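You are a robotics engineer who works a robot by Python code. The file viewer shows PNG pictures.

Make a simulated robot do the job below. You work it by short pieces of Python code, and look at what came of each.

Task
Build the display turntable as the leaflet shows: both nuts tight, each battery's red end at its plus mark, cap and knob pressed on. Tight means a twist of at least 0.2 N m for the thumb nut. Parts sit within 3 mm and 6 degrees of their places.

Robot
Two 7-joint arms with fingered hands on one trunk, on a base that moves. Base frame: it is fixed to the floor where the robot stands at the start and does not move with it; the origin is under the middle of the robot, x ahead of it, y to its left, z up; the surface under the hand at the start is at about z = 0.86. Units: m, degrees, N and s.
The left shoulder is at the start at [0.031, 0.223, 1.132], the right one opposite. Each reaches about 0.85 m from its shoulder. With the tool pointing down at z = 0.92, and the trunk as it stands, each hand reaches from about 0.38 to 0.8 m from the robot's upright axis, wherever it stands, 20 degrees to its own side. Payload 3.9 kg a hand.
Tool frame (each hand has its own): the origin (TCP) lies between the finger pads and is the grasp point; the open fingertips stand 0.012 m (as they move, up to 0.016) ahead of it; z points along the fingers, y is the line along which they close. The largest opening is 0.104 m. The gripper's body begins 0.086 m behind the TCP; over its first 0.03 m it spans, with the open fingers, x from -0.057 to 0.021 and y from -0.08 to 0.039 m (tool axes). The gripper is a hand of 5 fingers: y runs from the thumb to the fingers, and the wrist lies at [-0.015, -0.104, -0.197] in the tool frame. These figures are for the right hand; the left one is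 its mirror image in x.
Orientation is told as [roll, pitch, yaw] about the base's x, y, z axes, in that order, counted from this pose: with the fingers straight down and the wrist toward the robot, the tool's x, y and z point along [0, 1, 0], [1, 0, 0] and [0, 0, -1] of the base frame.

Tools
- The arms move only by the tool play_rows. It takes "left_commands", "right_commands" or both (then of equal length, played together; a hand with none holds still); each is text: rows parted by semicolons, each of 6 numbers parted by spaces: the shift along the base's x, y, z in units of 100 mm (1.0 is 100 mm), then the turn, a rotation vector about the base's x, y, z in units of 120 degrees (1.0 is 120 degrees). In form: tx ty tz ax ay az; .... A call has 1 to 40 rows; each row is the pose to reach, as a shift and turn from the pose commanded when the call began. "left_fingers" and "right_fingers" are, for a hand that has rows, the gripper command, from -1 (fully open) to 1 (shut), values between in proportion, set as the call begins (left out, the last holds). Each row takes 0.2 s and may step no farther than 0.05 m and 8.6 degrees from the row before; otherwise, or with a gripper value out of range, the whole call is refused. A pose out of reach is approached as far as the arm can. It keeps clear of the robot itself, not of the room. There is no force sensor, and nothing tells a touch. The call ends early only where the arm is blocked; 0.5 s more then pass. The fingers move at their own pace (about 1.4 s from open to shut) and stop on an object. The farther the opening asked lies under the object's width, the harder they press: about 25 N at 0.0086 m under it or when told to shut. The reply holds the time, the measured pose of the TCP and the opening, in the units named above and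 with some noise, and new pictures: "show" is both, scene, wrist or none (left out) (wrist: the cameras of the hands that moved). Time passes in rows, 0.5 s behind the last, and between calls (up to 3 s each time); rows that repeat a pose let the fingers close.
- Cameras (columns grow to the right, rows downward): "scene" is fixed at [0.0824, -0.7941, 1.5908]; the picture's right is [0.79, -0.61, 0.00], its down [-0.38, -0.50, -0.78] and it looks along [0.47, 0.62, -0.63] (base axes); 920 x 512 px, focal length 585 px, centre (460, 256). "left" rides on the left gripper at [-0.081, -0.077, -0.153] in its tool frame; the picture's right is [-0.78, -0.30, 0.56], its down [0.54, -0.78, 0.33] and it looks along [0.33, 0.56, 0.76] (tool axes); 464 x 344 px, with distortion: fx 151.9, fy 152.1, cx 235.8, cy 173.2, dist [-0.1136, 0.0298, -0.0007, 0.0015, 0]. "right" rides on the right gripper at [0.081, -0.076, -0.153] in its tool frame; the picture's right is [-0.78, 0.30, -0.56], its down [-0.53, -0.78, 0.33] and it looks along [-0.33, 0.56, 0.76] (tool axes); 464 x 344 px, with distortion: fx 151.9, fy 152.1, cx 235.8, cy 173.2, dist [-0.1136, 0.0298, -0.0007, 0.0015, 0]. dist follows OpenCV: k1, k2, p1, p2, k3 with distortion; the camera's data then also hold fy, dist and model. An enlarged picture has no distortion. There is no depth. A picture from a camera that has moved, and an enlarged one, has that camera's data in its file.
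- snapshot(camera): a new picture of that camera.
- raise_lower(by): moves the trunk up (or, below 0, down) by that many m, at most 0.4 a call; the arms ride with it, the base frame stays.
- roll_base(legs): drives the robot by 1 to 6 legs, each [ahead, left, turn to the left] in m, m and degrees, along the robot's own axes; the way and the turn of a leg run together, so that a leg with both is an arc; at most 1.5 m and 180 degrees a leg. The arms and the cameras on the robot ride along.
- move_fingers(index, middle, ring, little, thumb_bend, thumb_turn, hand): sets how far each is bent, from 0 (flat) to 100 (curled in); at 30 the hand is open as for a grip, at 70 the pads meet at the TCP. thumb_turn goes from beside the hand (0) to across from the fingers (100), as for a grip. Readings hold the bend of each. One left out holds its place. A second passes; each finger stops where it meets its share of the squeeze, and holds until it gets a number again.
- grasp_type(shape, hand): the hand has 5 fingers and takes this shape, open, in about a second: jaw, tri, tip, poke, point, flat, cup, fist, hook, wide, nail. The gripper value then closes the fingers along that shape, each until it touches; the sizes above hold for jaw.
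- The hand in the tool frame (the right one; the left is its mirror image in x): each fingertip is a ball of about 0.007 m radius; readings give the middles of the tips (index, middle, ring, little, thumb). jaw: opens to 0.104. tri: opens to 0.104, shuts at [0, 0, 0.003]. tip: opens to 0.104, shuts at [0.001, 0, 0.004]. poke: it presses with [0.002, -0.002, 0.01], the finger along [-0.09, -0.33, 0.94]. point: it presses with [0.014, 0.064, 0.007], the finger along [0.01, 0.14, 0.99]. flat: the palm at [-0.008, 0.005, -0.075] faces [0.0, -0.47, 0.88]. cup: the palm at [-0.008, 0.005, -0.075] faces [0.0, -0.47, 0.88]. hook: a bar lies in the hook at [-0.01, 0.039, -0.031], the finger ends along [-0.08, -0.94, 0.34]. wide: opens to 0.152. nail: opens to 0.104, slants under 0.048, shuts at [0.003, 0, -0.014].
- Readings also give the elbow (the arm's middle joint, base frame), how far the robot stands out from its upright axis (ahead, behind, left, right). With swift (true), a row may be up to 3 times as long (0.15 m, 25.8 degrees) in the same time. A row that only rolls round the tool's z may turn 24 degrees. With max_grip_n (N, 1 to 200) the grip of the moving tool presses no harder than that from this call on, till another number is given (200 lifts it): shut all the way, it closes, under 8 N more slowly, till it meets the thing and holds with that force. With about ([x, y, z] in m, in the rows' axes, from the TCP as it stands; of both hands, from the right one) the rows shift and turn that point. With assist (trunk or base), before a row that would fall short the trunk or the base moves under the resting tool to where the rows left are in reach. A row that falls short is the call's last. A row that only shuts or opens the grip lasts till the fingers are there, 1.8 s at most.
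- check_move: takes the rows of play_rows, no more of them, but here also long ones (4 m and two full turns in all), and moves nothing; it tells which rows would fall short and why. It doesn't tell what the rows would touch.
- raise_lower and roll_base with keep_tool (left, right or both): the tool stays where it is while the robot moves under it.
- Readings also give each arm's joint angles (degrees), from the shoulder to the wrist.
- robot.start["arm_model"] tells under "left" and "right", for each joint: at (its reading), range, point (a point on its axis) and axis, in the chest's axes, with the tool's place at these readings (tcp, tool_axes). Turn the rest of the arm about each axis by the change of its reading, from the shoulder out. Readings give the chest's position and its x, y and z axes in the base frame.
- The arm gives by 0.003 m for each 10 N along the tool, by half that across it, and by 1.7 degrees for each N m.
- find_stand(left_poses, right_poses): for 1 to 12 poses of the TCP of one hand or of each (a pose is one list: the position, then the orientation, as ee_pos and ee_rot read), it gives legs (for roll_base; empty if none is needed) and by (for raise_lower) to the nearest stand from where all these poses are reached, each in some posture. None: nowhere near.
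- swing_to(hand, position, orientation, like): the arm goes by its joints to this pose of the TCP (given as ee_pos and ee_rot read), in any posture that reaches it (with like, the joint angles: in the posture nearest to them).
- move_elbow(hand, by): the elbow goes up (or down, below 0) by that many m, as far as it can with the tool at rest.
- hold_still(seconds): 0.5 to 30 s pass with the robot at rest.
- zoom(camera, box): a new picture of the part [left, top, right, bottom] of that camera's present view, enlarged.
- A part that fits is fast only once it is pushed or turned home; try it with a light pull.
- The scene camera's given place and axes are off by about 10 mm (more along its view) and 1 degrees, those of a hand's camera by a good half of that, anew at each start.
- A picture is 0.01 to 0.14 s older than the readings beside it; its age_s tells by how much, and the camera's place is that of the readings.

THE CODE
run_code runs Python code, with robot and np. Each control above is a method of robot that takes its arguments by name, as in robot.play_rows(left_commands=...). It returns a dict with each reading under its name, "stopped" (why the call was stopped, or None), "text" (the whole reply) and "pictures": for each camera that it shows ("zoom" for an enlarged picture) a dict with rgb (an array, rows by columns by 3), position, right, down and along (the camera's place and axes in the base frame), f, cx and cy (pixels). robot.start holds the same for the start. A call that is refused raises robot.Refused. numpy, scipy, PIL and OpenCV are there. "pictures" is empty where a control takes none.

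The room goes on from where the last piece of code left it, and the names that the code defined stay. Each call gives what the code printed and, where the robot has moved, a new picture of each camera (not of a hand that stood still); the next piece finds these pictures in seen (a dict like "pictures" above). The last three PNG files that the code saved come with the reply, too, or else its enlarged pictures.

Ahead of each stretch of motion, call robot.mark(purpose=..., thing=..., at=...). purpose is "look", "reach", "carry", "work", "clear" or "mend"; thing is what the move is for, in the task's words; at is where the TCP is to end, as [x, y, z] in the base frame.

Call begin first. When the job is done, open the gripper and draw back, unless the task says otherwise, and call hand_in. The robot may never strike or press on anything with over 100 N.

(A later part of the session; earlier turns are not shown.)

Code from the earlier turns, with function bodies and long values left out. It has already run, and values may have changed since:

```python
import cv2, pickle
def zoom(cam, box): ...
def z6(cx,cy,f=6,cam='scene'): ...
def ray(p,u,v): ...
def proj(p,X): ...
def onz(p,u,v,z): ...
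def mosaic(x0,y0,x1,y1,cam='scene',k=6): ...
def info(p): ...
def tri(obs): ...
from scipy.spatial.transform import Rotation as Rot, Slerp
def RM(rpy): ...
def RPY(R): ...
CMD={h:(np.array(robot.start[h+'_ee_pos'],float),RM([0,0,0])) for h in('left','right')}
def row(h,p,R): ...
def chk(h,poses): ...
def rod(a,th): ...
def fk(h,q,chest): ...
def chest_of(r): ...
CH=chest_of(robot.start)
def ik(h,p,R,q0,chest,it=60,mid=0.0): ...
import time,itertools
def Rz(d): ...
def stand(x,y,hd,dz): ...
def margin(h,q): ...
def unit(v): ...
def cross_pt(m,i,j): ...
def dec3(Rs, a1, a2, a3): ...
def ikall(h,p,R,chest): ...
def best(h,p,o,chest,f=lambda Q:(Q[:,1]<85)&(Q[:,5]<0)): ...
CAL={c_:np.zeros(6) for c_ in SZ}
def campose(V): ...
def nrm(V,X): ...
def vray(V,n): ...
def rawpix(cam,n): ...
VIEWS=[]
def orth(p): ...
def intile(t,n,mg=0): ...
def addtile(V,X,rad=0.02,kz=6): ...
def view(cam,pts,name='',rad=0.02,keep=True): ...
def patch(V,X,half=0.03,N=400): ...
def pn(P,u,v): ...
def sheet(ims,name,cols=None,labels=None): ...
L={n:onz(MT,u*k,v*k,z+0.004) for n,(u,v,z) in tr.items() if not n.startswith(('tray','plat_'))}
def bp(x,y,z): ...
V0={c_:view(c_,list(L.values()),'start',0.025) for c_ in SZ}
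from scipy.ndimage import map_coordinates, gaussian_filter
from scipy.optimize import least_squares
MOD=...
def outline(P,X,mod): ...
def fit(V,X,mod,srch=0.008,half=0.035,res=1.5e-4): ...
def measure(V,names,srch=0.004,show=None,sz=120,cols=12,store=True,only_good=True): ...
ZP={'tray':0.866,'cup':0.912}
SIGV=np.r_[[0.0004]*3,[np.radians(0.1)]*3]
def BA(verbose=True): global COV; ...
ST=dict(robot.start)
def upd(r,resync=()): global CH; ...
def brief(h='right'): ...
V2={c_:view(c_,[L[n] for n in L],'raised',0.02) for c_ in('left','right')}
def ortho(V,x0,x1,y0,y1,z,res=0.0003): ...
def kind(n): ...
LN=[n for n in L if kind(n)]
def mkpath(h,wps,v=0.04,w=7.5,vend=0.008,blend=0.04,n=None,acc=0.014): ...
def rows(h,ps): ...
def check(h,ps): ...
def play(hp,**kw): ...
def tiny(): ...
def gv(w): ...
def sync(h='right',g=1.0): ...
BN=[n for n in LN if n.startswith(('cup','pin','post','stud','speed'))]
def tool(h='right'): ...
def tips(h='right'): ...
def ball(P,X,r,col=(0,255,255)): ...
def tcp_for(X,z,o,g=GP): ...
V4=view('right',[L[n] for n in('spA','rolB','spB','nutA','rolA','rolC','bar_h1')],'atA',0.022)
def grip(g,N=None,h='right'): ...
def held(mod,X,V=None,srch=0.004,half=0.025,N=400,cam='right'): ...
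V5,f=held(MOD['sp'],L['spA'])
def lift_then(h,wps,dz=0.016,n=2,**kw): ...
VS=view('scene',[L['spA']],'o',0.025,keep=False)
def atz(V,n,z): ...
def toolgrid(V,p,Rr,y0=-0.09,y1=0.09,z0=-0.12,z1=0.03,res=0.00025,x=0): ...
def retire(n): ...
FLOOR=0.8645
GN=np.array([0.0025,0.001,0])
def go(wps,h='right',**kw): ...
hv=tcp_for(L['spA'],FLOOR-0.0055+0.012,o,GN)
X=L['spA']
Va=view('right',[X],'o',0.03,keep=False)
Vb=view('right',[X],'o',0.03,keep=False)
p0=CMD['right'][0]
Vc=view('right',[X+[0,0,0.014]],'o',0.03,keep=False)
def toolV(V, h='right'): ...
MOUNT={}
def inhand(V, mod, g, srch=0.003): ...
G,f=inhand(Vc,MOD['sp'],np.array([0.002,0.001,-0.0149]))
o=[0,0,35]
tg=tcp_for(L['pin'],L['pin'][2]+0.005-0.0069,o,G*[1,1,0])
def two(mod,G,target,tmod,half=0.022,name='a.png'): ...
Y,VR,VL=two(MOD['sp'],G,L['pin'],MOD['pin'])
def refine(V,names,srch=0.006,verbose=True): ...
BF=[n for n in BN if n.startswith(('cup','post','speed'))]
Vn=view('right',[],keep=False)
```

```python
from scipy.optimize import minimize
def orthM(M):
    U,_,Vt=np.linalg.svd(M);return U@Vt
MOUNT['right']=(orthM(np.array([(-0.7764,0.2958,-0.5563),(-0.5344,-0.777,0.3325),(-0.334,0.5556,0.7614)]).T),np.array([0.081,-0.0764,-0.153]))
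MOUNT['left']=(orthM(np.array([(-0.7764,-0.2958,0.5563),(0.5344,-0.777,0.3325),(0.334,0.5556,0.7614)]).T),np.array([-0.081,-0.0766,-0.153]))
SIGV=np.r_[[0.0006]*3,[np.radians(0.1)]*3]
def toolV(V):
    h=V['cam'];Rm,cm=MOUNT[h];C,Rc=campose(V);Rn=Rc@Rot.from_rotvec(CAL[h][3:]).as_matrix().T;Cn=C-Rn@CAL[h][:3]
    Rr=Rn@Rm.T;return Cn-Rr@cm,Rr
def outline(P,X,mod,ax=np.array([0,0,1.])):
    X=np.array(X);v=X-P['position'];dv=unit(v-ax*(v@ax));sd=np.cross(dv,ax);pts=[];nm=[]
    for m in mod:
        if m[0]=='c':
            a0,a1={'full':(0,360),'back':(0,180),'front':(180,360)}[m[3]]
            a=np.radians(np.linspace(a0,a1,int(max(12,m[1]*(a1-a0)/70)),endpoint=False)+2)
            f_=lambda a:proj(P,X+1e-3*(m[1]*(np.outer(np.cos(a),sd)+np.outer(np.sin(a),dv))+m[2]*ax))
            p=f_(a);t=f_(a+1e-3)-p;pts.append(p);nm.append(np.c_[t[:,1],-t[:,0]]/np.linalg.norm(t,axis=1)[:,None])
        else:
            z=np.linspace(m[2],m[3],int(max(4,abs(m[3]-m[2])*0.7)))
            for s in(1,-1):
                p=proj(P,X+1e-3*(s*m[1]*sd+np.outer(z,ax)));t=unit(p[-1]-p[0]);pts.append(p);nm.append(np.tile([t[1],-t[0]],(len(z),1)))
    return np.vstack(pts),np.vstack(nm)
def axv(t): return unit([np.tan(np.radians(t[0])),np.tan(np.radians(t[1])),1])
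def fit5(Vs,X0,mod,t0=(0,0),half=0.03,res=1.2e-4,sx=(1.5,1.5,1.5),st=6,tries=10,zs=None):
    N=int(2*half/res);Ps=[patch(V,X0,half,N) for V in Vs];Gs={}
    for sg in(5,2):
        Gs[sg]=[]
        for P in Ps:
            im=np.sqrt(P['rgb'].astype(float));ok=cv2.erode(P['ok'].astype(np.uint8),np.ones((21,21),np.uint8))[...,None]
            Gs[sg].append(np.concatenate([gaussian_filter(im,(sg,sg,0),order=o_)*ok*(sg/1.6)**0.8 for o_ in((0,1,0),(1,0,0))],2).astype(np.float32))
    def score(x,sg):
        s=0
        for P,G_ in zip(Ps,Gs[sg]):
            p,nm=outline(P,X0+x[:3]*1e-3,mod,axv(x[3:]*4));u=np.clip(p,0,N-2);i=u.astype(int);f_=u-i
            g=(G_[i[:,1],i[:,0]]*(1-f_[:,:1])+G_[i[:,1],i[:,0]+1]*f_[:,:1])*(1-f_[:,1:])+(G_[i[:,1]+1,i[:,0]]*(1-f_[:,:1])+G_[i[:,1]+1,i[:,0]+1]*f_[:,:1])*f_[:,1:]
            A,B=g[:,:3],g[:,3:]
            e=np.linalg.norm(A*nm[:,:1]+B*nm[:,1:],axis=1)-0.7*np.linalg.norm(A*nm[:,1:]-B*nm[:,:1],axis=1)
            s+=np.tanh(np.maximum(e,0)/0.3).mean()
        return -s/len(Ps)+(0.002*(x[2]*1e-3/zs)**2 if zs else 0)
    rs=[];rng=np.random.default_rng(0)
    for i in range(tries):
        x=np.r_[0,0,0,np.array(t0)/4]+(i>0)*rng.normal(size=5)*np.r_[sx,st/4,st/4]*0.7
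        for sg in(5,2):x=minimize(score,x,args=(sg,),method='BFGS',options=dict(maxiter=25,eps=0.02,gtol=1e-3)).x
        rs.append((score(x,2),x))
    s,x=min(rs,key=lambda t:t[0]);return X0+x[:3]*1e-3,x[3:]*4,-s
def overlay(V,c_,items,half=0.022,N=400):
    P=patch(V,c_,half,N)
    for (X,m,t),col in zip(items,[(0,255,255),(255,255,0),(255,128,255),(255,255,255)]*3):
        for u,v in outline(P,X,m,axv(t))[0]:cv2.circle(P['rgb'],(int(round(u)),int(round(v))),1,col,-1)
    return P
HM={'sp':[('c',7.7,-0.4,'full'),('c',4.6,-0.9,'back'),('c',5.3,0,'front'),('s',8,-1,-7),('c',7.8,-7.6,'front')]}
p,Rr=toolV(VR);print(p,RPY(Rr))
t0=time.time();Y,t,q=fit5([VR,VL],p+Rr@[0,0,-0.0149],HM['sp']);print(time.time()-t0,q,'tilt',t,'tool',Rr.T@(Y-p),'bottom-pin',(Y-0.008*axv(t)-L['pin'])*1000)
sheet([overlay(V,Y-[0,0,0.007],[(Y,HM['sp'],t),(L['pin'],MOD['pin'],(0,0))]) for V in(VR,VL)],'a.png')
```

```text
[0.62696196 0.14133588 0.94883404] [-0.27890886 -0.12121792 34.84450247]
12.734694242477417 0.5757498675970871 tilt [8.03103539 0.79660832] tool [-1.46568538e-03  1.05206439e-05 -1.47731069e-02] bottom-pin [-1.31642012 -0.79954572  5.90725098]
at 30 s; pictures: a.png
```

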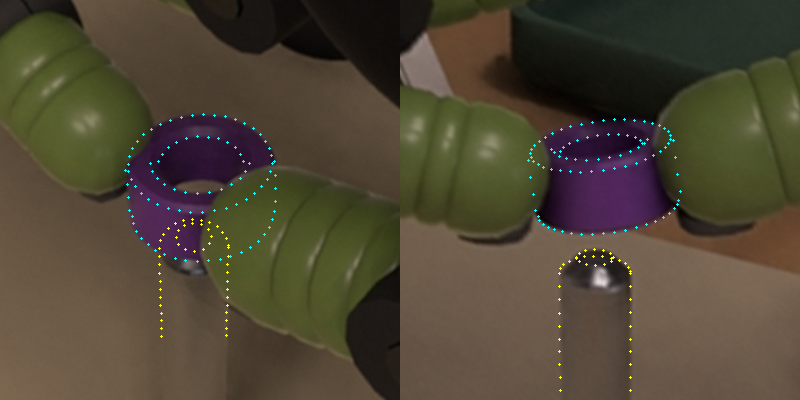

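```python
def locate(names,extra=(),name='',keep=False,srch=0.005,verbose=False,cam='right'):
    V=view(cam,list(extra),name,0.022,keep=keep);refine(V,names,srch,verbose);p,Rr=toolV(V)
    print('cam',np.round(p,4),np.round(RPY(Rr),1),'- cmd',np.round((p-CMD[cam][0])*1000,1),'n',len(V['obs']))
    return V,p,Rr
def align_pose(p,Rr,Y,ax,Yt,frac=1.0):
    # tool pose that takes the held point Y to Yt and its axis toward upright
    w=np.cross(ax,[0,0,1.]);Q=Rot.from_rotvec(w/max(np.linalg.norm(w),1e-9)*np.arcsin(np.linalg.norm(w))*frac).as_matrix()
    return Yt+Q@(p-Y),Q@Rr
VLP=VL
def leftview(pts,rad=0.022):
    V=view('left',[],keep=False);V['C'],V['R'],V['d']=VLP['C'],VLP['R'],VLP['d'].copy()
    for X in pts:addtile(V,X,rad)
    return V
print('cmd err',(p-CMD['right'][0])*1000)
CMD['right']=(p,CMD['right'][1]);Rerr=Rr@CMD['right'][1].T
Ym=Y-0.004*axv(t);Gm=Rr.T@(Ym-p);Ga=Rr.T@axv(t)
pn_,Rn=align_pose(p,Rr,Ym,axv(t),L['pin']+[0,0,0.0055],0.85)
go([(pn_,Rerr.T@Rn)],vend=0.004);brief()
VR,p,Rr=locate(BF,[pn_+Rn@Gm]);VL=leftview([pn_+Rn@Gm]);refine(VL,BF)
a_=Rr@Ga;Y,t,q=fit5([VR,VL],p+Rr@Gm+0.004*a_,HM['sp'],np.degrees(a_[:2]),tries=4);print(q,'tilt',t,'tool',Rr.T@(Y-p),'bottom-pin',(Y-0.008*axv(t)-L['pin'])*1000)
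sheet([overlay(V,Y-[0,0,0.007],[(Y,HM['sp'],t),(L['pin'],MOD['pin'],(0,0))]) for V in(VR,VL)],'a.png')
```

```text
cmd err [-0.20526836 -0.18914458  0.94798476]
right t 30.7 pos [0.6291, 0.1423, 0.9447] rot [-3.3, -6.2, 35.0] err [0.1 0.1 0.2] w 0.0104 q [54, 25, -50, 90, 30, -73, 31]
cam [0.6285 0.1432 0.9446] [-3.4 -6.2 35.1] - cmd [-0.5  1.   0. ] n 7
left n 6 med 0.09 max 0.12 d [1.1 0.2 0.6] [-0.01  0.   -0.05]
0.6411169404488878 tilt [-0.90775171 -0.93191441] tool [-0.00177282 -0.0006565  -0.01485624] bottom-pin [-0.67567625  0.41989106  1.57122732]
at 31 s; pictures: scene, right, a.png
```

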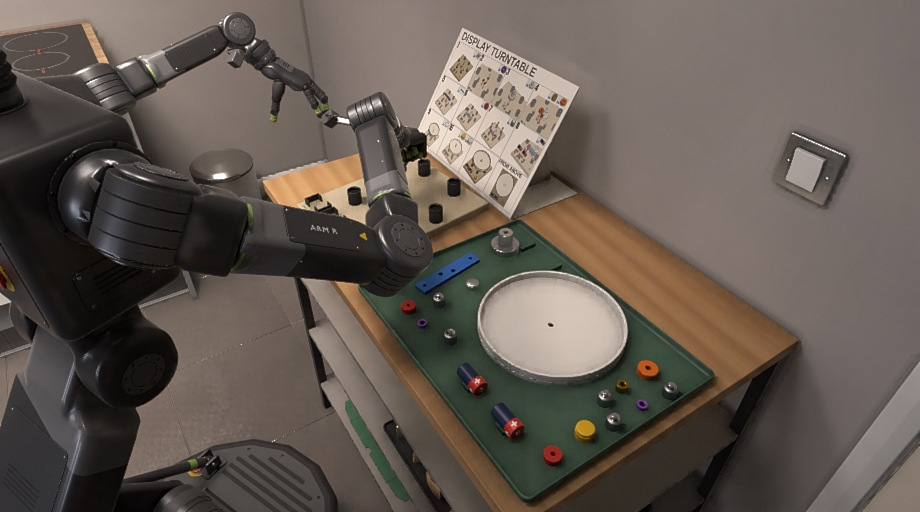

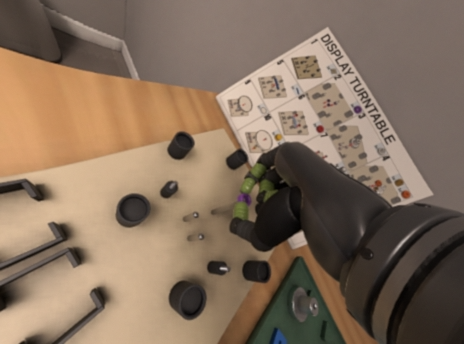

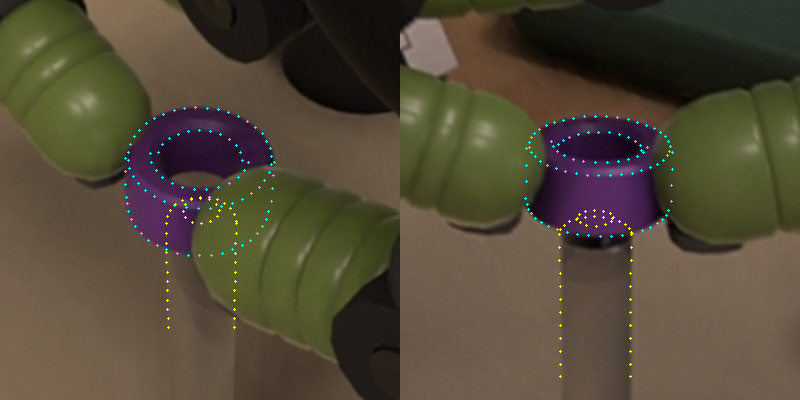

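```python
p0,Rc=CMD['right'];dxy=np.r_[(L['pin']-(Y-0.004*axv(t)))[:2]*0.8,0]
play({'right':[(p0+dxy+[0,0,-z],Rc) for z in(0.002,0.006,0.010,0.0135)]});brief()
VR,p,Rr=locate(BF,[Y-[0,0,0.013]]);VL=leftview([Y-[0,0,0.013]])
sheet([patch(V,Y-[0,0,0.014],0.022,300) for V in(VR,VL)],'a.png')
```

```text
right t 31.9 pos [0.6305, 0.1421, 0.93] rot [-3.3, -6.2, 35.0] err [ 0.9  0.2 -1. ] w 0.0105 q [53, 25, -51, 88, 29, -71, 31]
cam [0.6298 0.1428 0.9309] [-3.4 -6.1 35. ] - cmd [ 0.2  0.8 -0.1] n 7
at 32 s; pictures: scene, right, a.png
```

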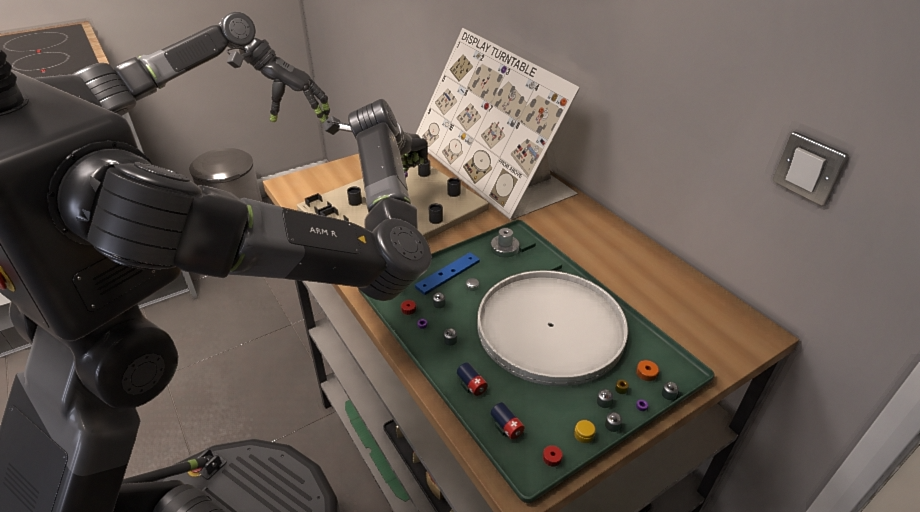

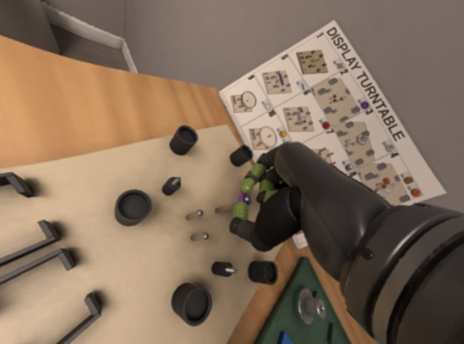

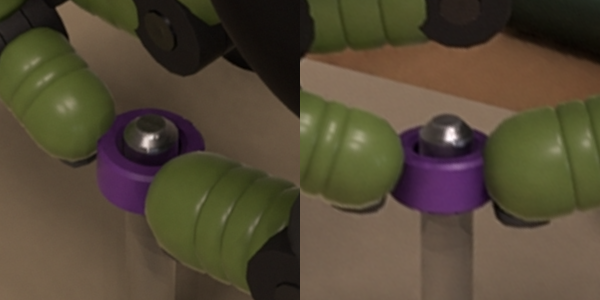

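```python
VT=view('scene',[],keep=False);VT['tiles']=V0['scene']['tiles']+V2['scene']['tiles']
for x in np.arange(0.40,0.82,0.06):
    for y in np.arange(-0.57,-0.02,0.06):
        addtile(VT,[x,y,0.87],0.02)
A=ortho(V2['right'],0.37,0.83,-0.60,0.0,0.866,0.0007);B=ortho(VT,0.37,0.83,-0.60,0.0,0.875,0.0007)
sheet([A,B],'a.png')
```

```text
at 32 s; pictures: a.png
```

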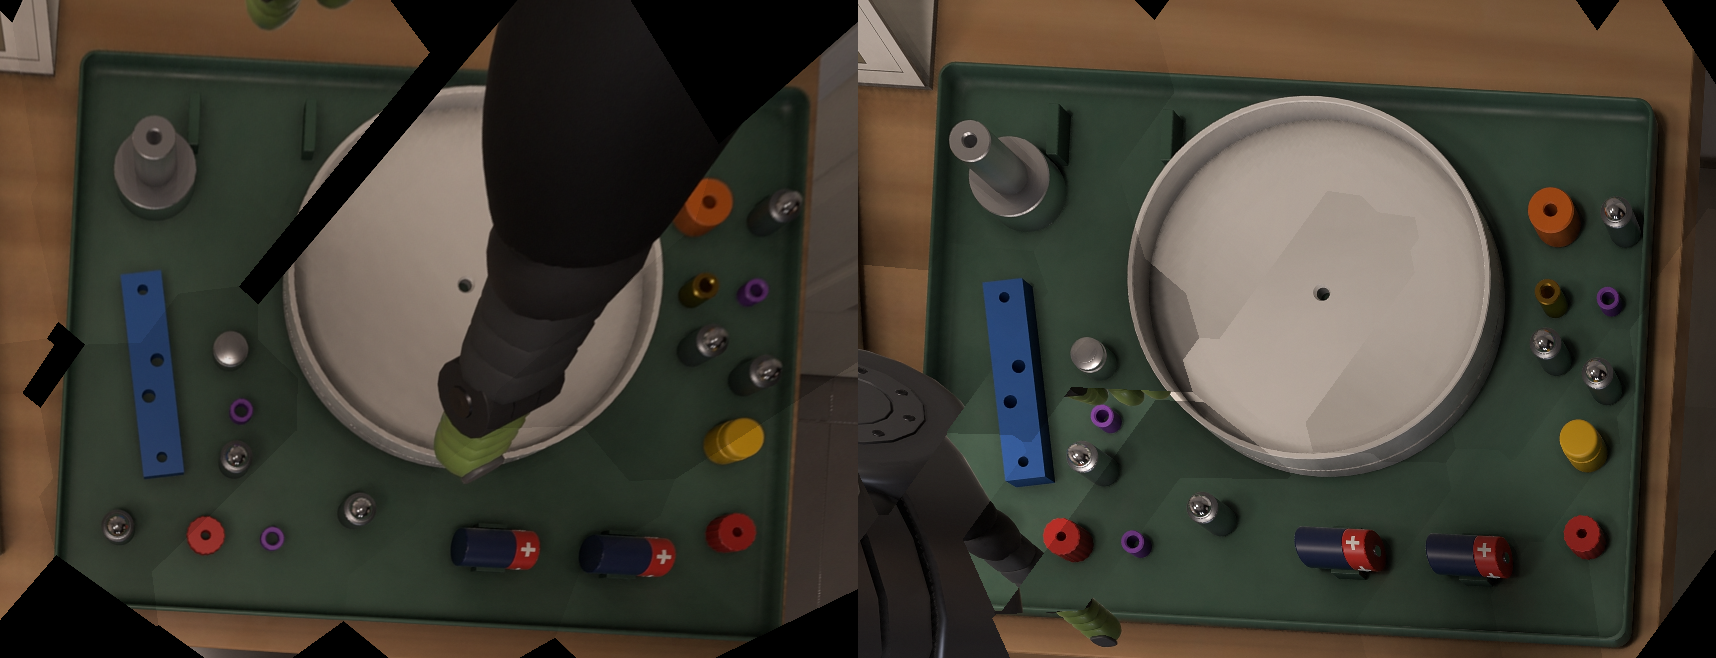

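```python
def refine_old(V,names):
    measure(V,names,0.004);ns=list(V['obs']);Xs=np.array([L[n] for n in ns]);D=np.array([unit(np.r_[V['obs'][n],1]) for n in ns])
    def res(d):
        V['d']=d;C,Rr=campose(V);return np.r_[(np.cross((Xs-C)@Rr,D)/0.0002).ravel(),d/SIGV]
    if ns:V['d']=least_squares(res,V['d'],x_scale=0.001).x
    return ns
p4,R4=toolV(V4);print('tip open',p4,R4.T@(L['spA@0']-p4))
print(refine_old(V5,['rolB']));p5,R5=toolV(V5);print('tip shut',p5)
Y5,t5,q5=fit5([V5],L['spA@0'],HM['sp'],zs=0.0003);print(q5,t5,R5.T@(Y5-p5),Y5-L['spA@0'])
print(refine_old(Va,['spA','rolB']));pa,Ra=toolV(Va);print('nail open',pa,Ra.T@(L['spA']-pa))
print(refine_old(Vb,['rolB']));pb,Rb=toolV(Vb);Yb,tb,qb=fit5([Vb],L['spA'],HM['sp'],zs=0.0003);print('nail shut',pb,qb,tb,Rb.T@(Yb-pb))
sheet([overlay(V5,Y5,[(Y5,HM['sp'],t5)]),patch(V5,Y5,0.022,400),overlay(Vb,Yb,[(Yb,HM['sp'],tb)])],'a.png')
```

```text
tip open [ 0.53902086 -0.1672405   0.87642433] [-0.0018477  -0.0009609   0.00355424]
['rolB']
tip shut [ 0.5393537  -0.16708539  0.8771602 ]
0.6086791422450214 [-2.48535563  1.3789628 ] [-0.00268723  0.00089671  0.00421683] [9.97375379e-04 2.08799901e-03 7.08971147e-05]
['spA', 'rolB']
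nail open [ 0.54302562 -0.16747471  0.85696889] [-0.00022456  0.00081324 -0.01589425]
[]
nail shut [ 0.5434378  -0.16766411  0.85763516] 0.7068629773791426 [-0.89513087  2.42380935] [-0.00026013 -0.00040459 -0.01525279]
at 32 s; pictures: a.png
```

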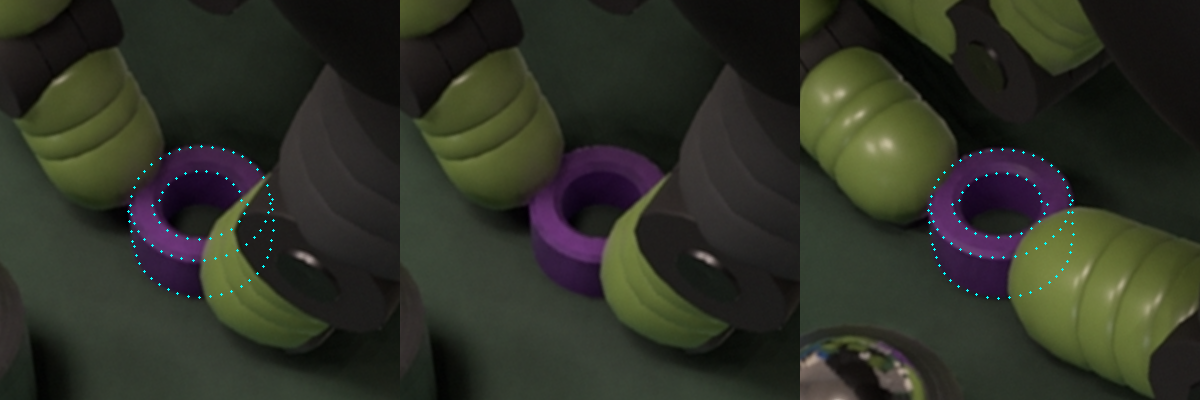

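```python
p,Rr=toolV(VR);refine(VL,BF);VLP=VL
for dy in(-0.03,0.03):
    for V in(VR,VL):addtile(V,p+Rr@[0,dy,-0.02],0.022)
tp=p+np.array(ST['right_fingertips'])@Rr.T
Ps=[]
for i,rr in((0,0.0065),(4,0.0085)):
    for V in(VR,VL):
        P=patch(V,tp[i],0.016,400);ball(P,tp[i],rr);Ps.append(P)
        for a_,col in zip(np.eye(3),[(255,0,0),(0,255,0),(0,128,255)]):
            u=proj(P,tp[i]+0.005*Rr@a_);cv2.line(P['rgb'],(200,200),(int(u[0]),int(u[1])),col,1)
sheet(Ps,'a.png');print(ST['right_fingertips'])
```

```text
left n 6 med 0.09 max 0.11 d [1.1 0.3 0.3] [-0.02 -0.02 -0.05]
[[0.0028, 0.0117, -0.0141], [-0.009, -0.0041, -0.0554], [-0.0254, -0.0066, -0.0608], [-0.0359, -0.0058, -0.0681], [0.0014, -0.014, -0.0156]]
at 32 s; pictures: a.png
```

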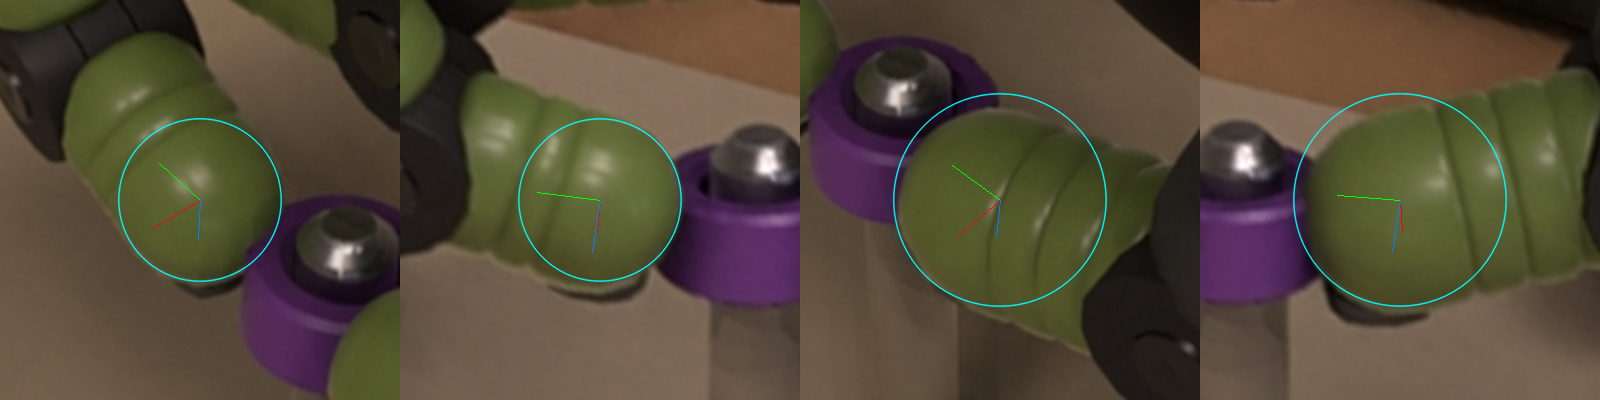

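```python
FLOOR=0.8652;ZB=ZP['cup']-0.032
PLAT=dict(c=L['plat'][:2].copy(),r=0.126,z=0.888)
OBS={}
def setobs():
    O={}
    for n in L:
        if '@' in n or n in GONE: continue
        k_=kind(n);x,y,z=L[n]
        if k_=='nut':O[n]=[(x,y,.013,z)]
        elif k_=='sp':O[n]=[(x,y,.008,z)]
        elif k_=='rol':O[n]=[(x,y,.011,z),(x,y,.006,z+.007)]
        elif k_=='brass':O[n]=[(x,y,.009,z)]
        elif k_=='orange':O[n]=[(x,y,.016,z)]
        elif k_=='knob':O[n]=[(x,y,.014,z)]
        elif k_=='cap':O[n]=[(x,y,.012,z+.004)]
        elif k_=='wheel':O[n]=[(x,y,.014,z),(x,y,.028,z-.027)]
        elif k_=='cup':O[n]=[(x,y,.015,z)]
        elif k_=='pin':O[n]=[(x,y,.004,z)]
        elif k_=='post':O[n]=[(x,y,.008,z)]
        elif k_ in('stud','speed'):O[n]=[(x,y,.003,z)]
    if 'bar' not in GONE:
        a,b_=L['bar_h1'],L['bar_h4'];O['bar']=[(*(a+(b_-a)*s)[:2],.0135,a[2]) for s in np.linspace(-.03,1.03,20)]
    O['platter']=[(*(PLAT['c']+0.124*np.array([np.cos(a),np.sin(a)])),.002,PLAT['z']) for a in np.linspace(0,6.283,200)]
    cs=np.array([(0.784,-0.061),(0.758,-0.554),(0.381,-0.535),(0.407,-0.042),(0.784,-0.061)])
    O['rim']=[(*(cs[i]+(cs[i+1]-cs[i])*s),.0025,0.875) for i in range(4) for s in np.linspace(0,1,120)]
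    O.update(EXTRA)
    OBS.clear();OBS.update({n:np.array(v) for n,v in O.items()})
GONE={'spA'};EXTRA={};setobs()
def caps(ch):
    out=[]
    for c_ in ch:
        c_=np.array(c_,float)
        for a,b_ in zip(c_[:-1],c_[1:]): out+=[a+(b_-a)*s for s in np.linspace(0,1,6)]
    return np.array(out)/1000
def hand(shape,w):
    e=w*500+7.2
    curl=[[(-9,-4,-47,6.5),(-11,5,-29,7.5),(-13,33,-30,8),(-14,25,-75,9)],[(-25,-7,-55,6.5),(-27,3,-35,7.5),(-30,30,-33,8),(-32,25,-75,9)],[(-36,-8,-62,6.5),(-40,0,-43,7.5),(-45,24,-42,8),(-48,20,-78,9)]]
    if shape=='nail':
        return caps([[(2,e+1,-13.5,6.5),(2,e+20,-15,7.5),(2,e+34,-37,8),(3,30,-80,9)],[(3,-e-1,-15.6,8),(3,-e-26,-19,10),(3,-50,-60,12)]]+curl)
    th=[(0,-e-1,3,8),(0,-e-9,-20,10),(0,-e-20,-60,12)]
    fi=lambda x:[(x,e,4,6.5),(x,e+8,-13,7.5),(x,e+20,-36,8),(x,30,-80,9)]
    if shape=='tip':return caps([fi(1),th]+curl)
    if shape=='tri':return caps([fi(8.5),fi(-8.5),th]+curl[1:])
def clear(shape,w,p,o,skip=(),k_=2):
    Hs=hand(shape,w);Rr=RM(o) if np.ndim(o)==1 else o;X=np.array(p)+Hs[:,:3]@Rr.T;out=[]
    for n,A in OBS.items():
        if n in skip:continue
        dr=np.linalg.norm(X[:,None,:2]-A[None,:,:2],axis=2)-A[:,2];dz=X[:,None,2]-A[:,3]
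        d=np.where((dr>0)|(dz>0),np.hypot(np.maximum(dr,0),np.maximum(dz,0)),np.maximum(dr,dz))-Hs[:,3:]
        out.append((round(float(d.min()*1000),1),n))
    return sorted(out)[:k_]
def scan(shape,w,X,z,yaws,skip=(),g=np.zeros(3)):
    for y in yaws:
        p=tcp_for(X,z,[0,0,y],g);print(y,clear(shape,w,p,[0,0,y],skip),best('right',p,[0,0,y],CH)[0],end=' | ')
    print()
scan('nail',0.026,L['spB'],FLOOR-0.007,[45,55,65,120,130,140,150],['spB'],GN)
scan('nail',0.024,L['pinR'],L['pinR'][2]-0.0175,[110,120,130,140,150],['pinR'],GN)
scan('tri',0.026,L['spC'],FLOOR+0.011,[-60,-45,-30,-15,0,15,30,45],['spC'])
scan('tri',0.024,L['pinL'],ZB+0.025,[-30,0,30,45,60,90,105,120,135,150],['pinL'])
```

```text
45 [(2.6, 'rolB'), (9.0, 'rim')] 20.2 | 55 [(5.2, 'nutA'), (6.1, 'rolB')] 23.7 | 65 [(-1.9, 'nutA'), (2.6, 'rolB')] 27.4 | 120 [(-4.6, 'rolC'), (3.6, 'nutA')] 45.6 | 130 [(2.4, 'rolC'), (3.9, 'nutA')] 42.7 | 140 [(6.2, 'nutA'), (9.2, 'rim')] 40.1 | 150 [(5.4, 'rim'), (6.6, 'nutA')] 35.5 | 
110 [(-3.6, 'studR'), (-1.7, 'pin')] 42.9 | 120 [(2.2, 'pin'), (4.2, 'pinL')] 35.5 | 130 [(4.5, 'pinL'), (8.0, 'pin')] 27.3 | 140 [(5.3, 'pinL'), (13.8, 'cupNL')] 18.0 | 150 [(6.2, 'pinL'), (15.8, 'studL')] 6.2 | 
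-60 [(-6.4, 'rim'), (5.1, 'brass')] 50.9 | -45 [(-5.9, 'rim'), (8.9, 'rolF')] 52.5 | -30 [(-3.0, 'rim'), (6.4, 'rolF')] 51.3 | -15 [(1.7, 'rim'), (7.7, 'rolF')] 47.3 | 0 [(6.6, 'rolF'), (7.1, 'rim')] 40.3 | 15 [(6.1, 'rim'), (7.0, 'rolF')] 30.0 | 30 [(0.8, 'rim'), (10.5, 'brass')] 14.2 | 45 [(-3.2, 'rim'), (4.5, 'brass')] -99 | 
-30 [(-7.4, 'pin'), (10.4, 'pinR')] 29.9 | 0 [(-6.6, 'pin'), (15.8, 'pinR')] 40.3 | 30 [(-9.6, 'pin'), (5.6, 'pinR')] 52.6 | 45 [(-6.4, 'pin'), (-0.6, 'pinR')] 54.3 | 60 [(-7.4, 'pin'), (-6.9, 'pinR')] 56.8 | 90 [(-6.0, 'pinR'), (1.3, 'pin')] 51.6 | 105 [(0.4, 'pinR'), (4.0, 'studL')] 41.8 | 120 [(2.8, 'studL'), (5.0, 'postL')] 30.0 | 135 [(6.7, 'postL'), (6.8, 'pin')] 14.8 | 150 [(-1.4, 'pin'), (11.0, 'postL')] -99 |
at 32 s; pictures: none, as the robot has not moved
```

```python
def release(w,thing,h='right'):
    robot.mark(purpose='clear',thing=thing,at=CMD[h][0].tolist());grip(gv(w),h=h)
def resync(p,Rr,h='right',g=1.0,rot=0.0):
    dR=Rot.from_matrix(Rr@CMD[h][1].T).as_rotvec()*rot
    CMD[h]=(CMD[h][0]+g*(p-CMD[h][0]),Rot.from_rotvec(dR).as_matrix()@CMD[h][1])
def near(X,n=7,ex=()):
    c_=[m for m in LN if m not in ex and m not in GONE and not m.startswith(('pin','stud'))];return sorted(c_,key=lambda m:np.linalg.norm(L[m]-X))[:n]
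resync(*toolV(VR))
release(0.026,'first spacer')
GN=np.array([0.002,0.0,0]);o=[0,0,138];hv=tcp_for(L['spB'],FLOOR-0.006+0.012,o,GN)
robot.mark(purpose='reach',thing='second spacer',at=tcp_for(L['spB'],FLOOR-0.008,o,GN).tolist())
p0=CMD['right'][0]
go([(p0+[0,0,0.045],[0,-2,36]),(np.r_[hv[:2]+[0.01,0.01],0.945],[0,0,134]),(np.r_[hv[:2],0.905],o),(hv,o)],vend=0.006,blend=0.025);brief()
VR,p,Rr=locate(near(L['spB'],8),[L['spB']],'overB',keep=True)
print('spB in tool',np.round(Rr.T@(L['spB']-p)*1000,1),list(VR['obs']))
VL=leftview([[*L['pin'][:2],ZB]])
sheet([patch(VR,L['spB'],0.04,400),patch(VL,np.r_[L['pin'][:2],ZB+0.005],0.025,400)],'a.png')
```

```text
right t 38.0 pos [0.4547, -0.1896, 0.8724] rot [-0.1, -0.3, 137.8] err [ 0.8 -1.7  1.2] w 0.0254 q [27, 67, -34, 96, 106, -92, -100]
cam [ 0.4547 -0.191   0.8722] [ 1.000e-01 -2.000e-01  1.377e+02] - cmd [ 0.8 -3.1  1. ] n 4
spB in tool [ 0.2  2.6 -0.5] ['spB', 'rolC', 'bar_h2', 'cap']
at 38 s; pictures: scene, right, a.png
```

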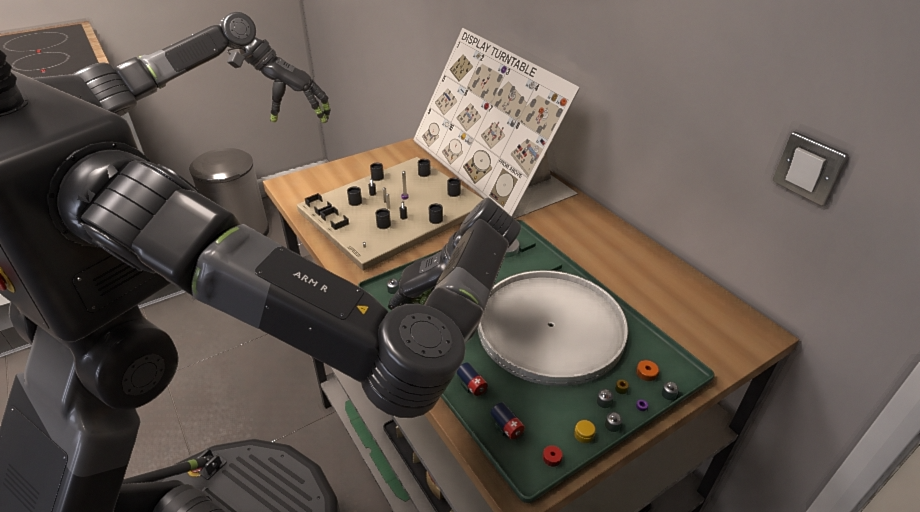

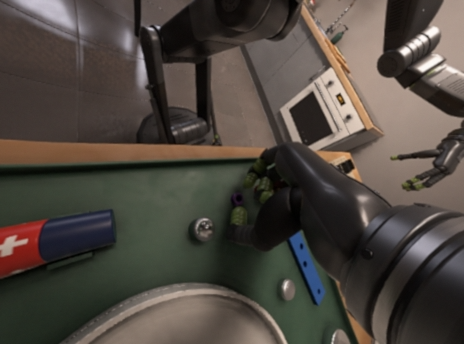

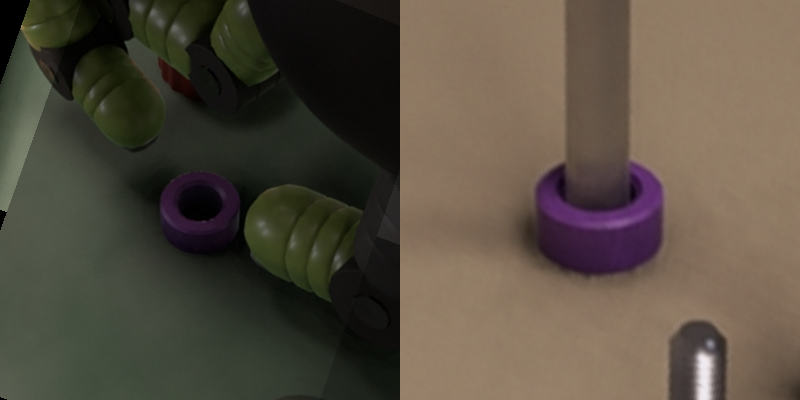

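```python
resync(p,Rr)
go([(tcp_for(L['spB'],FLOOR-0.0085,o,GN),o)],vend=0.004)
grip(1,5);brief()
retire('spB');GONE.add('spB');setobs()
ot=[0,0,130]
robot.mark(purpose='carry',thing='second spacer',at=tcp_for(L['pinR'],0.90,ot,GN).tolist())
p0=CMD['right'][0];play({'right':[(p0+[0,0,z],RM(o)) for z in(0.008,0.016,0.028)]});brief()
def held1(mod,g,zs=0.0004,tries=5,t0=(0,0),h='right'):
    # held part's top centre and axis in the tool frame, from the hand's own camera
    V=view(h,[],keep=False);p,Rr=toolV(V);X=p+Rr@g;addtile(V,X,0.025)
    Y,t,q=fit5([V],X,mod,t0,zs=zs,tries=tries);G=Rr.T@(Y-p);A=Rr.T@axv(t)
    print('held q %.2f'%q,np.round(G*1000,1),'tilt',np.round(t,1));return G,A,overlay(V,Y,[(Y,mod,t)],N=300)
assert ST['right_gripper_width']>0.006
G,A,Pv=held1(HM['sp'],np.array([0.001,0,-0.015]))
def pose_over(Gp,A,Yt,o,frac=0.9):
    Rr=RM(o);p=Yt-Rr@Gp;return align_pose(p,Rr,Yt,Rr@A,Yt,frac)
tp_,Rt_=pose_over(G-0.008*A,A,L['pinR']+[0,0,0.005],ot);print(RPY(Rt_),clear('nail',0.011,tp_,Rt_),clear('nail',0.024,tp_-[0,0,0.016],Rt_,['pinR']))
go([(np.r_[p0[:2]+[0.01,0.02],0.955],o),(np.r_[tp_[:2],0.965],Rt_),(tp_,Rt_)],vend=0.005,blend=0.025);brief()
VR,p,Rr=locate(BF,[tp_+Rt_@G])
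a_=Rr@A;Y,t,q=fit5([VR],p+Rr@G,HM['sp'],np.degrees(a_[:2]),tries=4,zs=0.0003);print(q,'tilt',t,'tool',Rr.T@(Y-p),'bottom-pin',(Y-0.008*axv(t)-L['pinR'])*1000)
VL=leftview([Y]);VS=view('scene',[Y],keep=False)
sheet([Pv]+[overlay(V,Y-[0,0,0.007],[(Y,HM['sp'],t),(L['pinR'],MOD['pin'],(0,0))],N=300) for V in(VR,VL,VS)],'a.png')
```

```text
right t 39.6 pos [0.4535, -0.1866, 0.8566] rot [-0.1, -0.3, 137.8] err [-0.4  1.3 -0.1] w 0.014 q [26, 66, -35, 95, 104, -91, -101]
right t 41.5 pos [0.4525, -0.1877, 0.8836] rot [-0.1, -0.2, 137.8] err [-1.4  0.2 -1.1] w 0.0101 q [28, 68, -35, 97, 107, -92, -99]
held q 0.56 [  2.9   0.1 -14.7] tilt [-3.2  1.6]
[  0.92133565  -3.27553545 129.97365639] [(8.4, 'pinR'), (11.8, 'pin')] [(4.8, 'pinL'), (6.1, 'pin')]
right t 45.8 pos [0.5791, 0.1333, 0.9138] rot [1.0, -3.3, 129.9] err [-0.5  2.2 -2.2] w 0.0107 q [66, 14, -47, 44, 88, -95, -87]
cam [0.5786 0.133  0.9152] [  1.   -3.2 130. ] - cmd [-1.   1.9 -0.9] n 6
0.649211575469609 tilt [ 0.46071088 -0.96101556] tool [ 0.00218889 -0.00021035 -0.01465677] bottom-pin [-0.28868424  2.27918363  4.07579196]
at 46 s; pictures: scene, right, a.png
```

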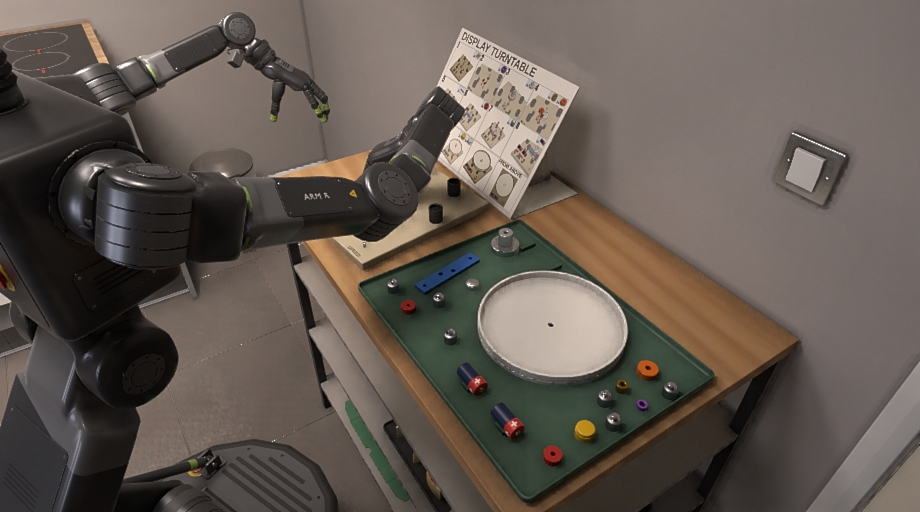

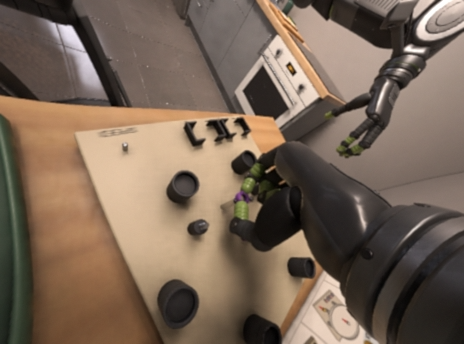

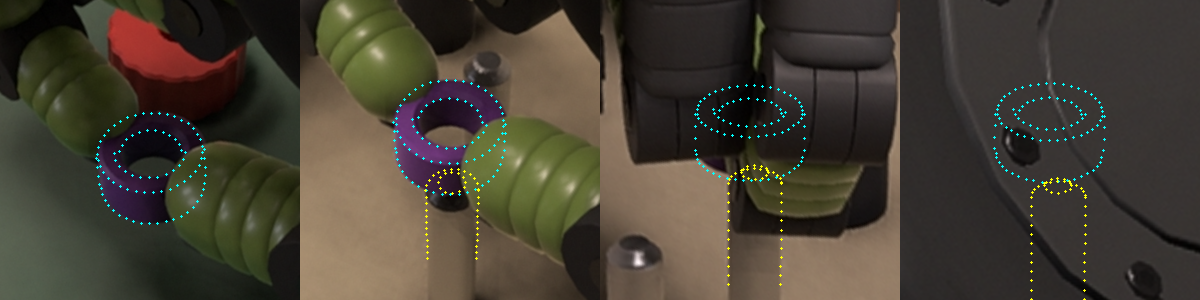

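```python
def insert(dxy,zs,h='right',**kw):
    p0,Rc=CMD[h];d=np.r_[dxy[:2],0];return play({h:[(p0+d-[0,0,z/1000],Rc) for z in zs]},**kw)
resync(p,Rr)
insert(L['pinR']-(Y-0.005*axv(t)),[1,3,7,11,15.5]);brief()
VR,p,Rr=locate(BF,[Y-[0,0,0.015]])
sheet([overlay(VR,Y-[0,0,0.015],[(L['pinR'],MOD['pin'],(0,0))],N=300)],'a.png')
```

```text
right t 47.1 pos [0.5803, 0.1317, 0.8997] rot [1.0, -3.3, 130.0] err [1.4 1.  0. ] w 0.0106 q [65, 14, -47, 43, 88, -94, -88]
cam [0.5791 0.1307 0.9001] [  0.9  -3.4 130.1] - cmd [ 0.2 -0.   0.4] n 4
at 47 s; pictures: scene, right, a.png
```

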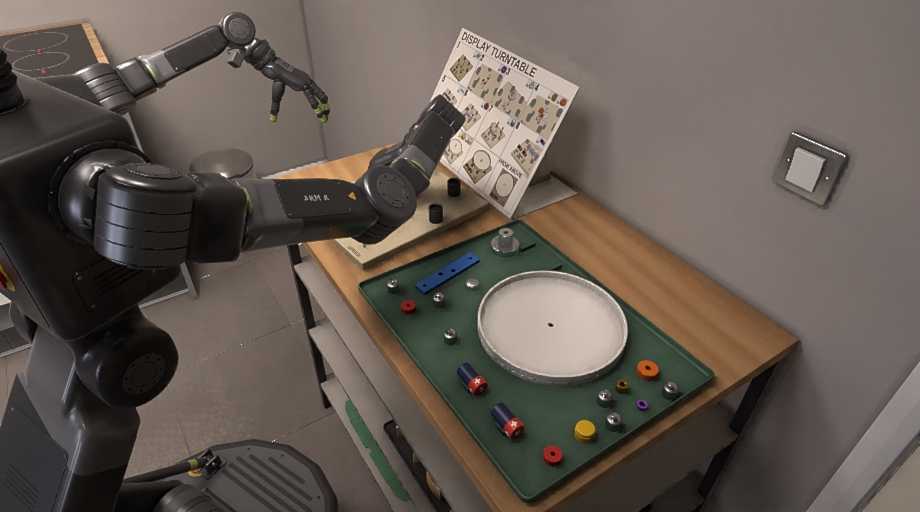

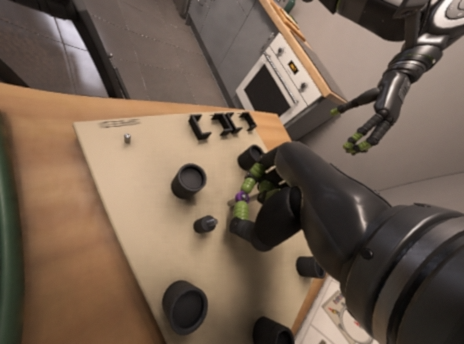

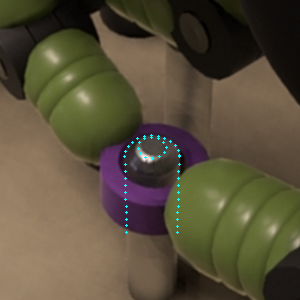

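```python
release(0.024,'second spacer')
o=[0,0,5];hv=tcp_for(L['spC'],FLOOR+0.011+0.013,o,np.zeros(3))
robot.mark(purpose='reach',thing='third spacer',at=[*hv[:2],FLOOR+0.011])
p0=CMD['right'][0]
go([(p0+[0,0,0.07],[0,0,127]),([0.58,-0.15,0.98],[0,0,62]),(np.r_[hv[:2],0.95],o)],vend=0.012,blend=0.03);brief()
upd(robot.grasp_type(shape='tri',hand='right'));print(ST['right_fingertips'])
go([(hv,o)],v=0.012,vend=0.006,right_fingers=gv(0.026));brief();print(ST['right_fingertips'],ST['right_bend'])
VR,p,Rr=locate(near(L['spC'],9),[L['spC']],'overC',keep=True)
print('spC in tool',np.round(Rr.T@(L['spC']-p)*1000,1),list(VR['obs']))
VL=leftview([[*L['pinR'][:2],ZB]]);VS=view('scene',[p,p+[0,0,0.04]],keep=False)
Ps=[patch(VR,L['spC']+[0,0,0.008],0.035,400),patch(VS,p+[0,0,0.01],0.05,400)]
for P in Ps:
    for X in p+np.array(ST['right_fingertips'])@Rr.T:ball(P,X,0.007)
sheet(Ps+[patch(VL,np.r_[L['pinR'][:2],ZB+0.005],0.025,400)],'a.png')
```

```text
right t 54.5 pos [0.6248, -0.5231, 0.9483] rot [0.3, -0.1, 5.1] err [ 1.   0.4 -1.7] w 0.0241 q [18, 96, -41, 64, 123, -37, -27]
[[0.0075, 0.0562, 0.0033], [-0.0088, 0.0539, 0.0038], [-0.0246, -0.007, -0.0557], [-0.0361, -0.0075, -0.0623], [0.0005, -0.0579, 0.0026]]
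right t 57.2 pos [0.6259, -0.5243, 0.8886] rot [0.3, 0.0, 5.1] err [ 2.1 -0.8 -0.6] w 0.026 q [17, 89, -43, 60, 123, -33, -31]
[[0.0095, 0.0198, 0.0041], [-0.0086, 0.0201, 0.0043], [-0.0246, -0.007, -0.0557], [-0.0361, -0.0075, -0.0623], [-0.0002, -0.0208, 0.0027]] [60.0, 60.0, 95.0, 96.0, 60.0, 100.0]
cam [ 0.6244 -0.5231  0.8888] [ 0.2 -0.1  5.1] - cmd [ 0.6  0.4 -0.4] n 7
spC in tool [-0.4 -0.7 15.8] ['spC', 'brass', 'rolD', 'rolE', 'orange', 'knob', 'plat']
at 57 s; pictures: scene, right, a.png
```

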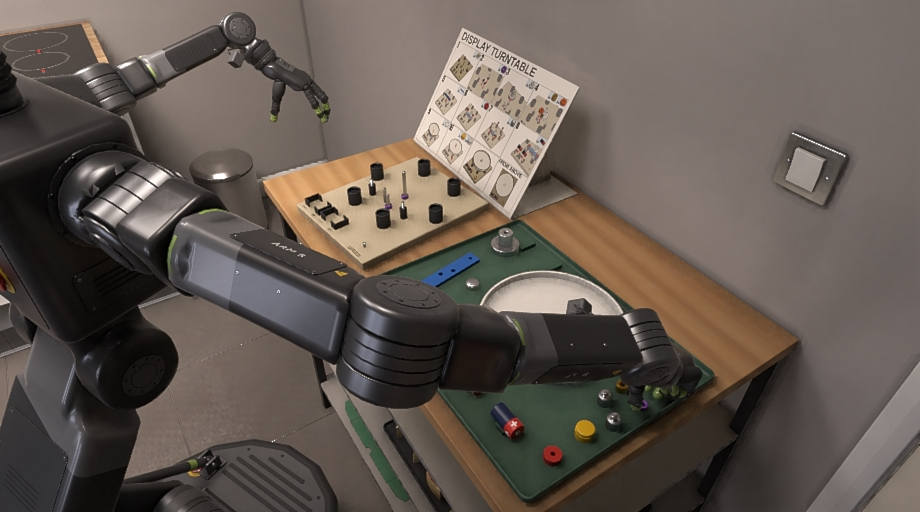

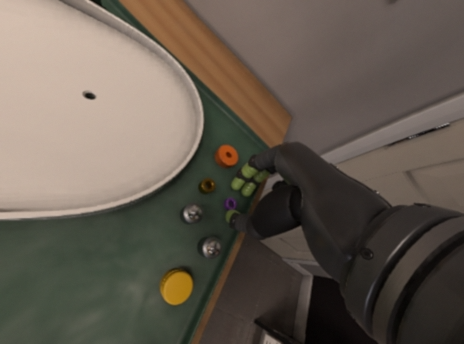

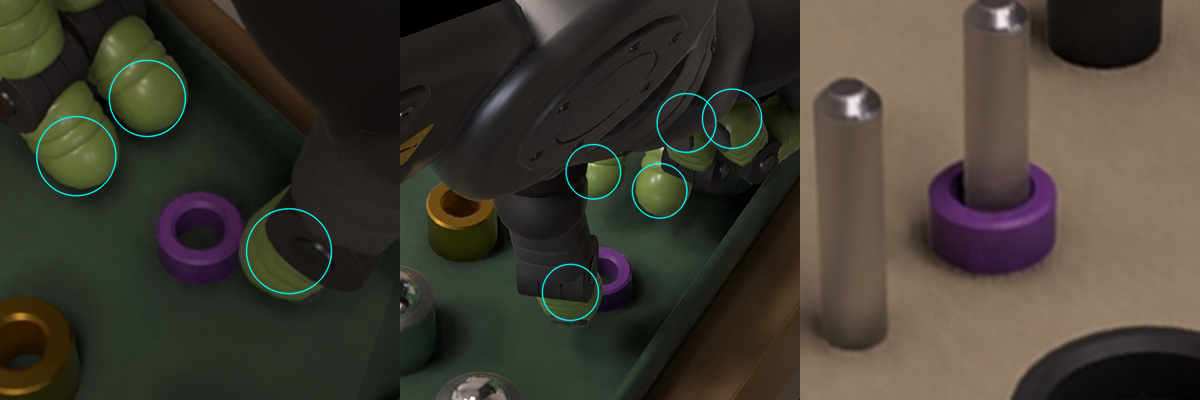

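```python
resync(p,Rr)
GT=np.array([0.0004,0.0012,0])
go([(tcp_for(L['spC'],FLOOR+0.0090,o,GT),o)],vend=0.004)
grip(1,6);brief();print(ST['right_fingertips'])
VR,p,Rr=locate(near(L['spC'],8,['spC']),[L['spC']])
P1=patch(VR,L['spC'],0.022,300)
robot.mark(purpose='carry',thing='third spacer',at=[*L['pinL'][:2],0.915])
p0=CMD['right'][0];play({'right':[(p0+[0,0,z],RM(o)) for z in(0.008,0.016,0.024)]});brief();print(ST['right_fingertips'])
G,A,Pv=held1(HM['sp'],np.array([0.0,0.001,0.003]))
sheet([P1,Pv],'a.png')
```

```text
right t 59.4 pos [0.6225, -0.5252, 0.8758] rot [0.3, -0.1, 5.1] err [-0.1 -1.2  1.6] w 0.009 q [17, 88, -43, 58, 124, -32, -33]
[[0.008, 0.0109, 0.0034], [-0.0087, 0.0081, 0.0031], [-0.0252, -0.0072, -0.0586], [-0.0363, -0.0081, -0.0643], [-0.0002, -0.0129, 0.0029]]
cam [ 0.6228 -0.5244  0.8764] [ 0.2 -0.1  5.1] - cmd [ 0.2 -0.3  2.2] n 6
right t 60.6 pos [0.623, -0.5252, 0.898] rot [0.3, 0.0, 5.1] err [ 0.4 -1.2 -0.2] w 0.0002 q [17, 91, -43, 61, 124, -33, -31]
[[0.0098, 0.0058, 0.0053], [-0.0085, 0.0026, 0.0036], [-0.0247, -0.0073, -0.0563], [-0.0357, -0.0083, -0.0621], [0.0001, -0.0078, 0.0032]]
held q 0.44 [8.  6.2 2.9] tilt [-2.4  8.9]
at 61 s; pictures: scene, right, a.png
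```

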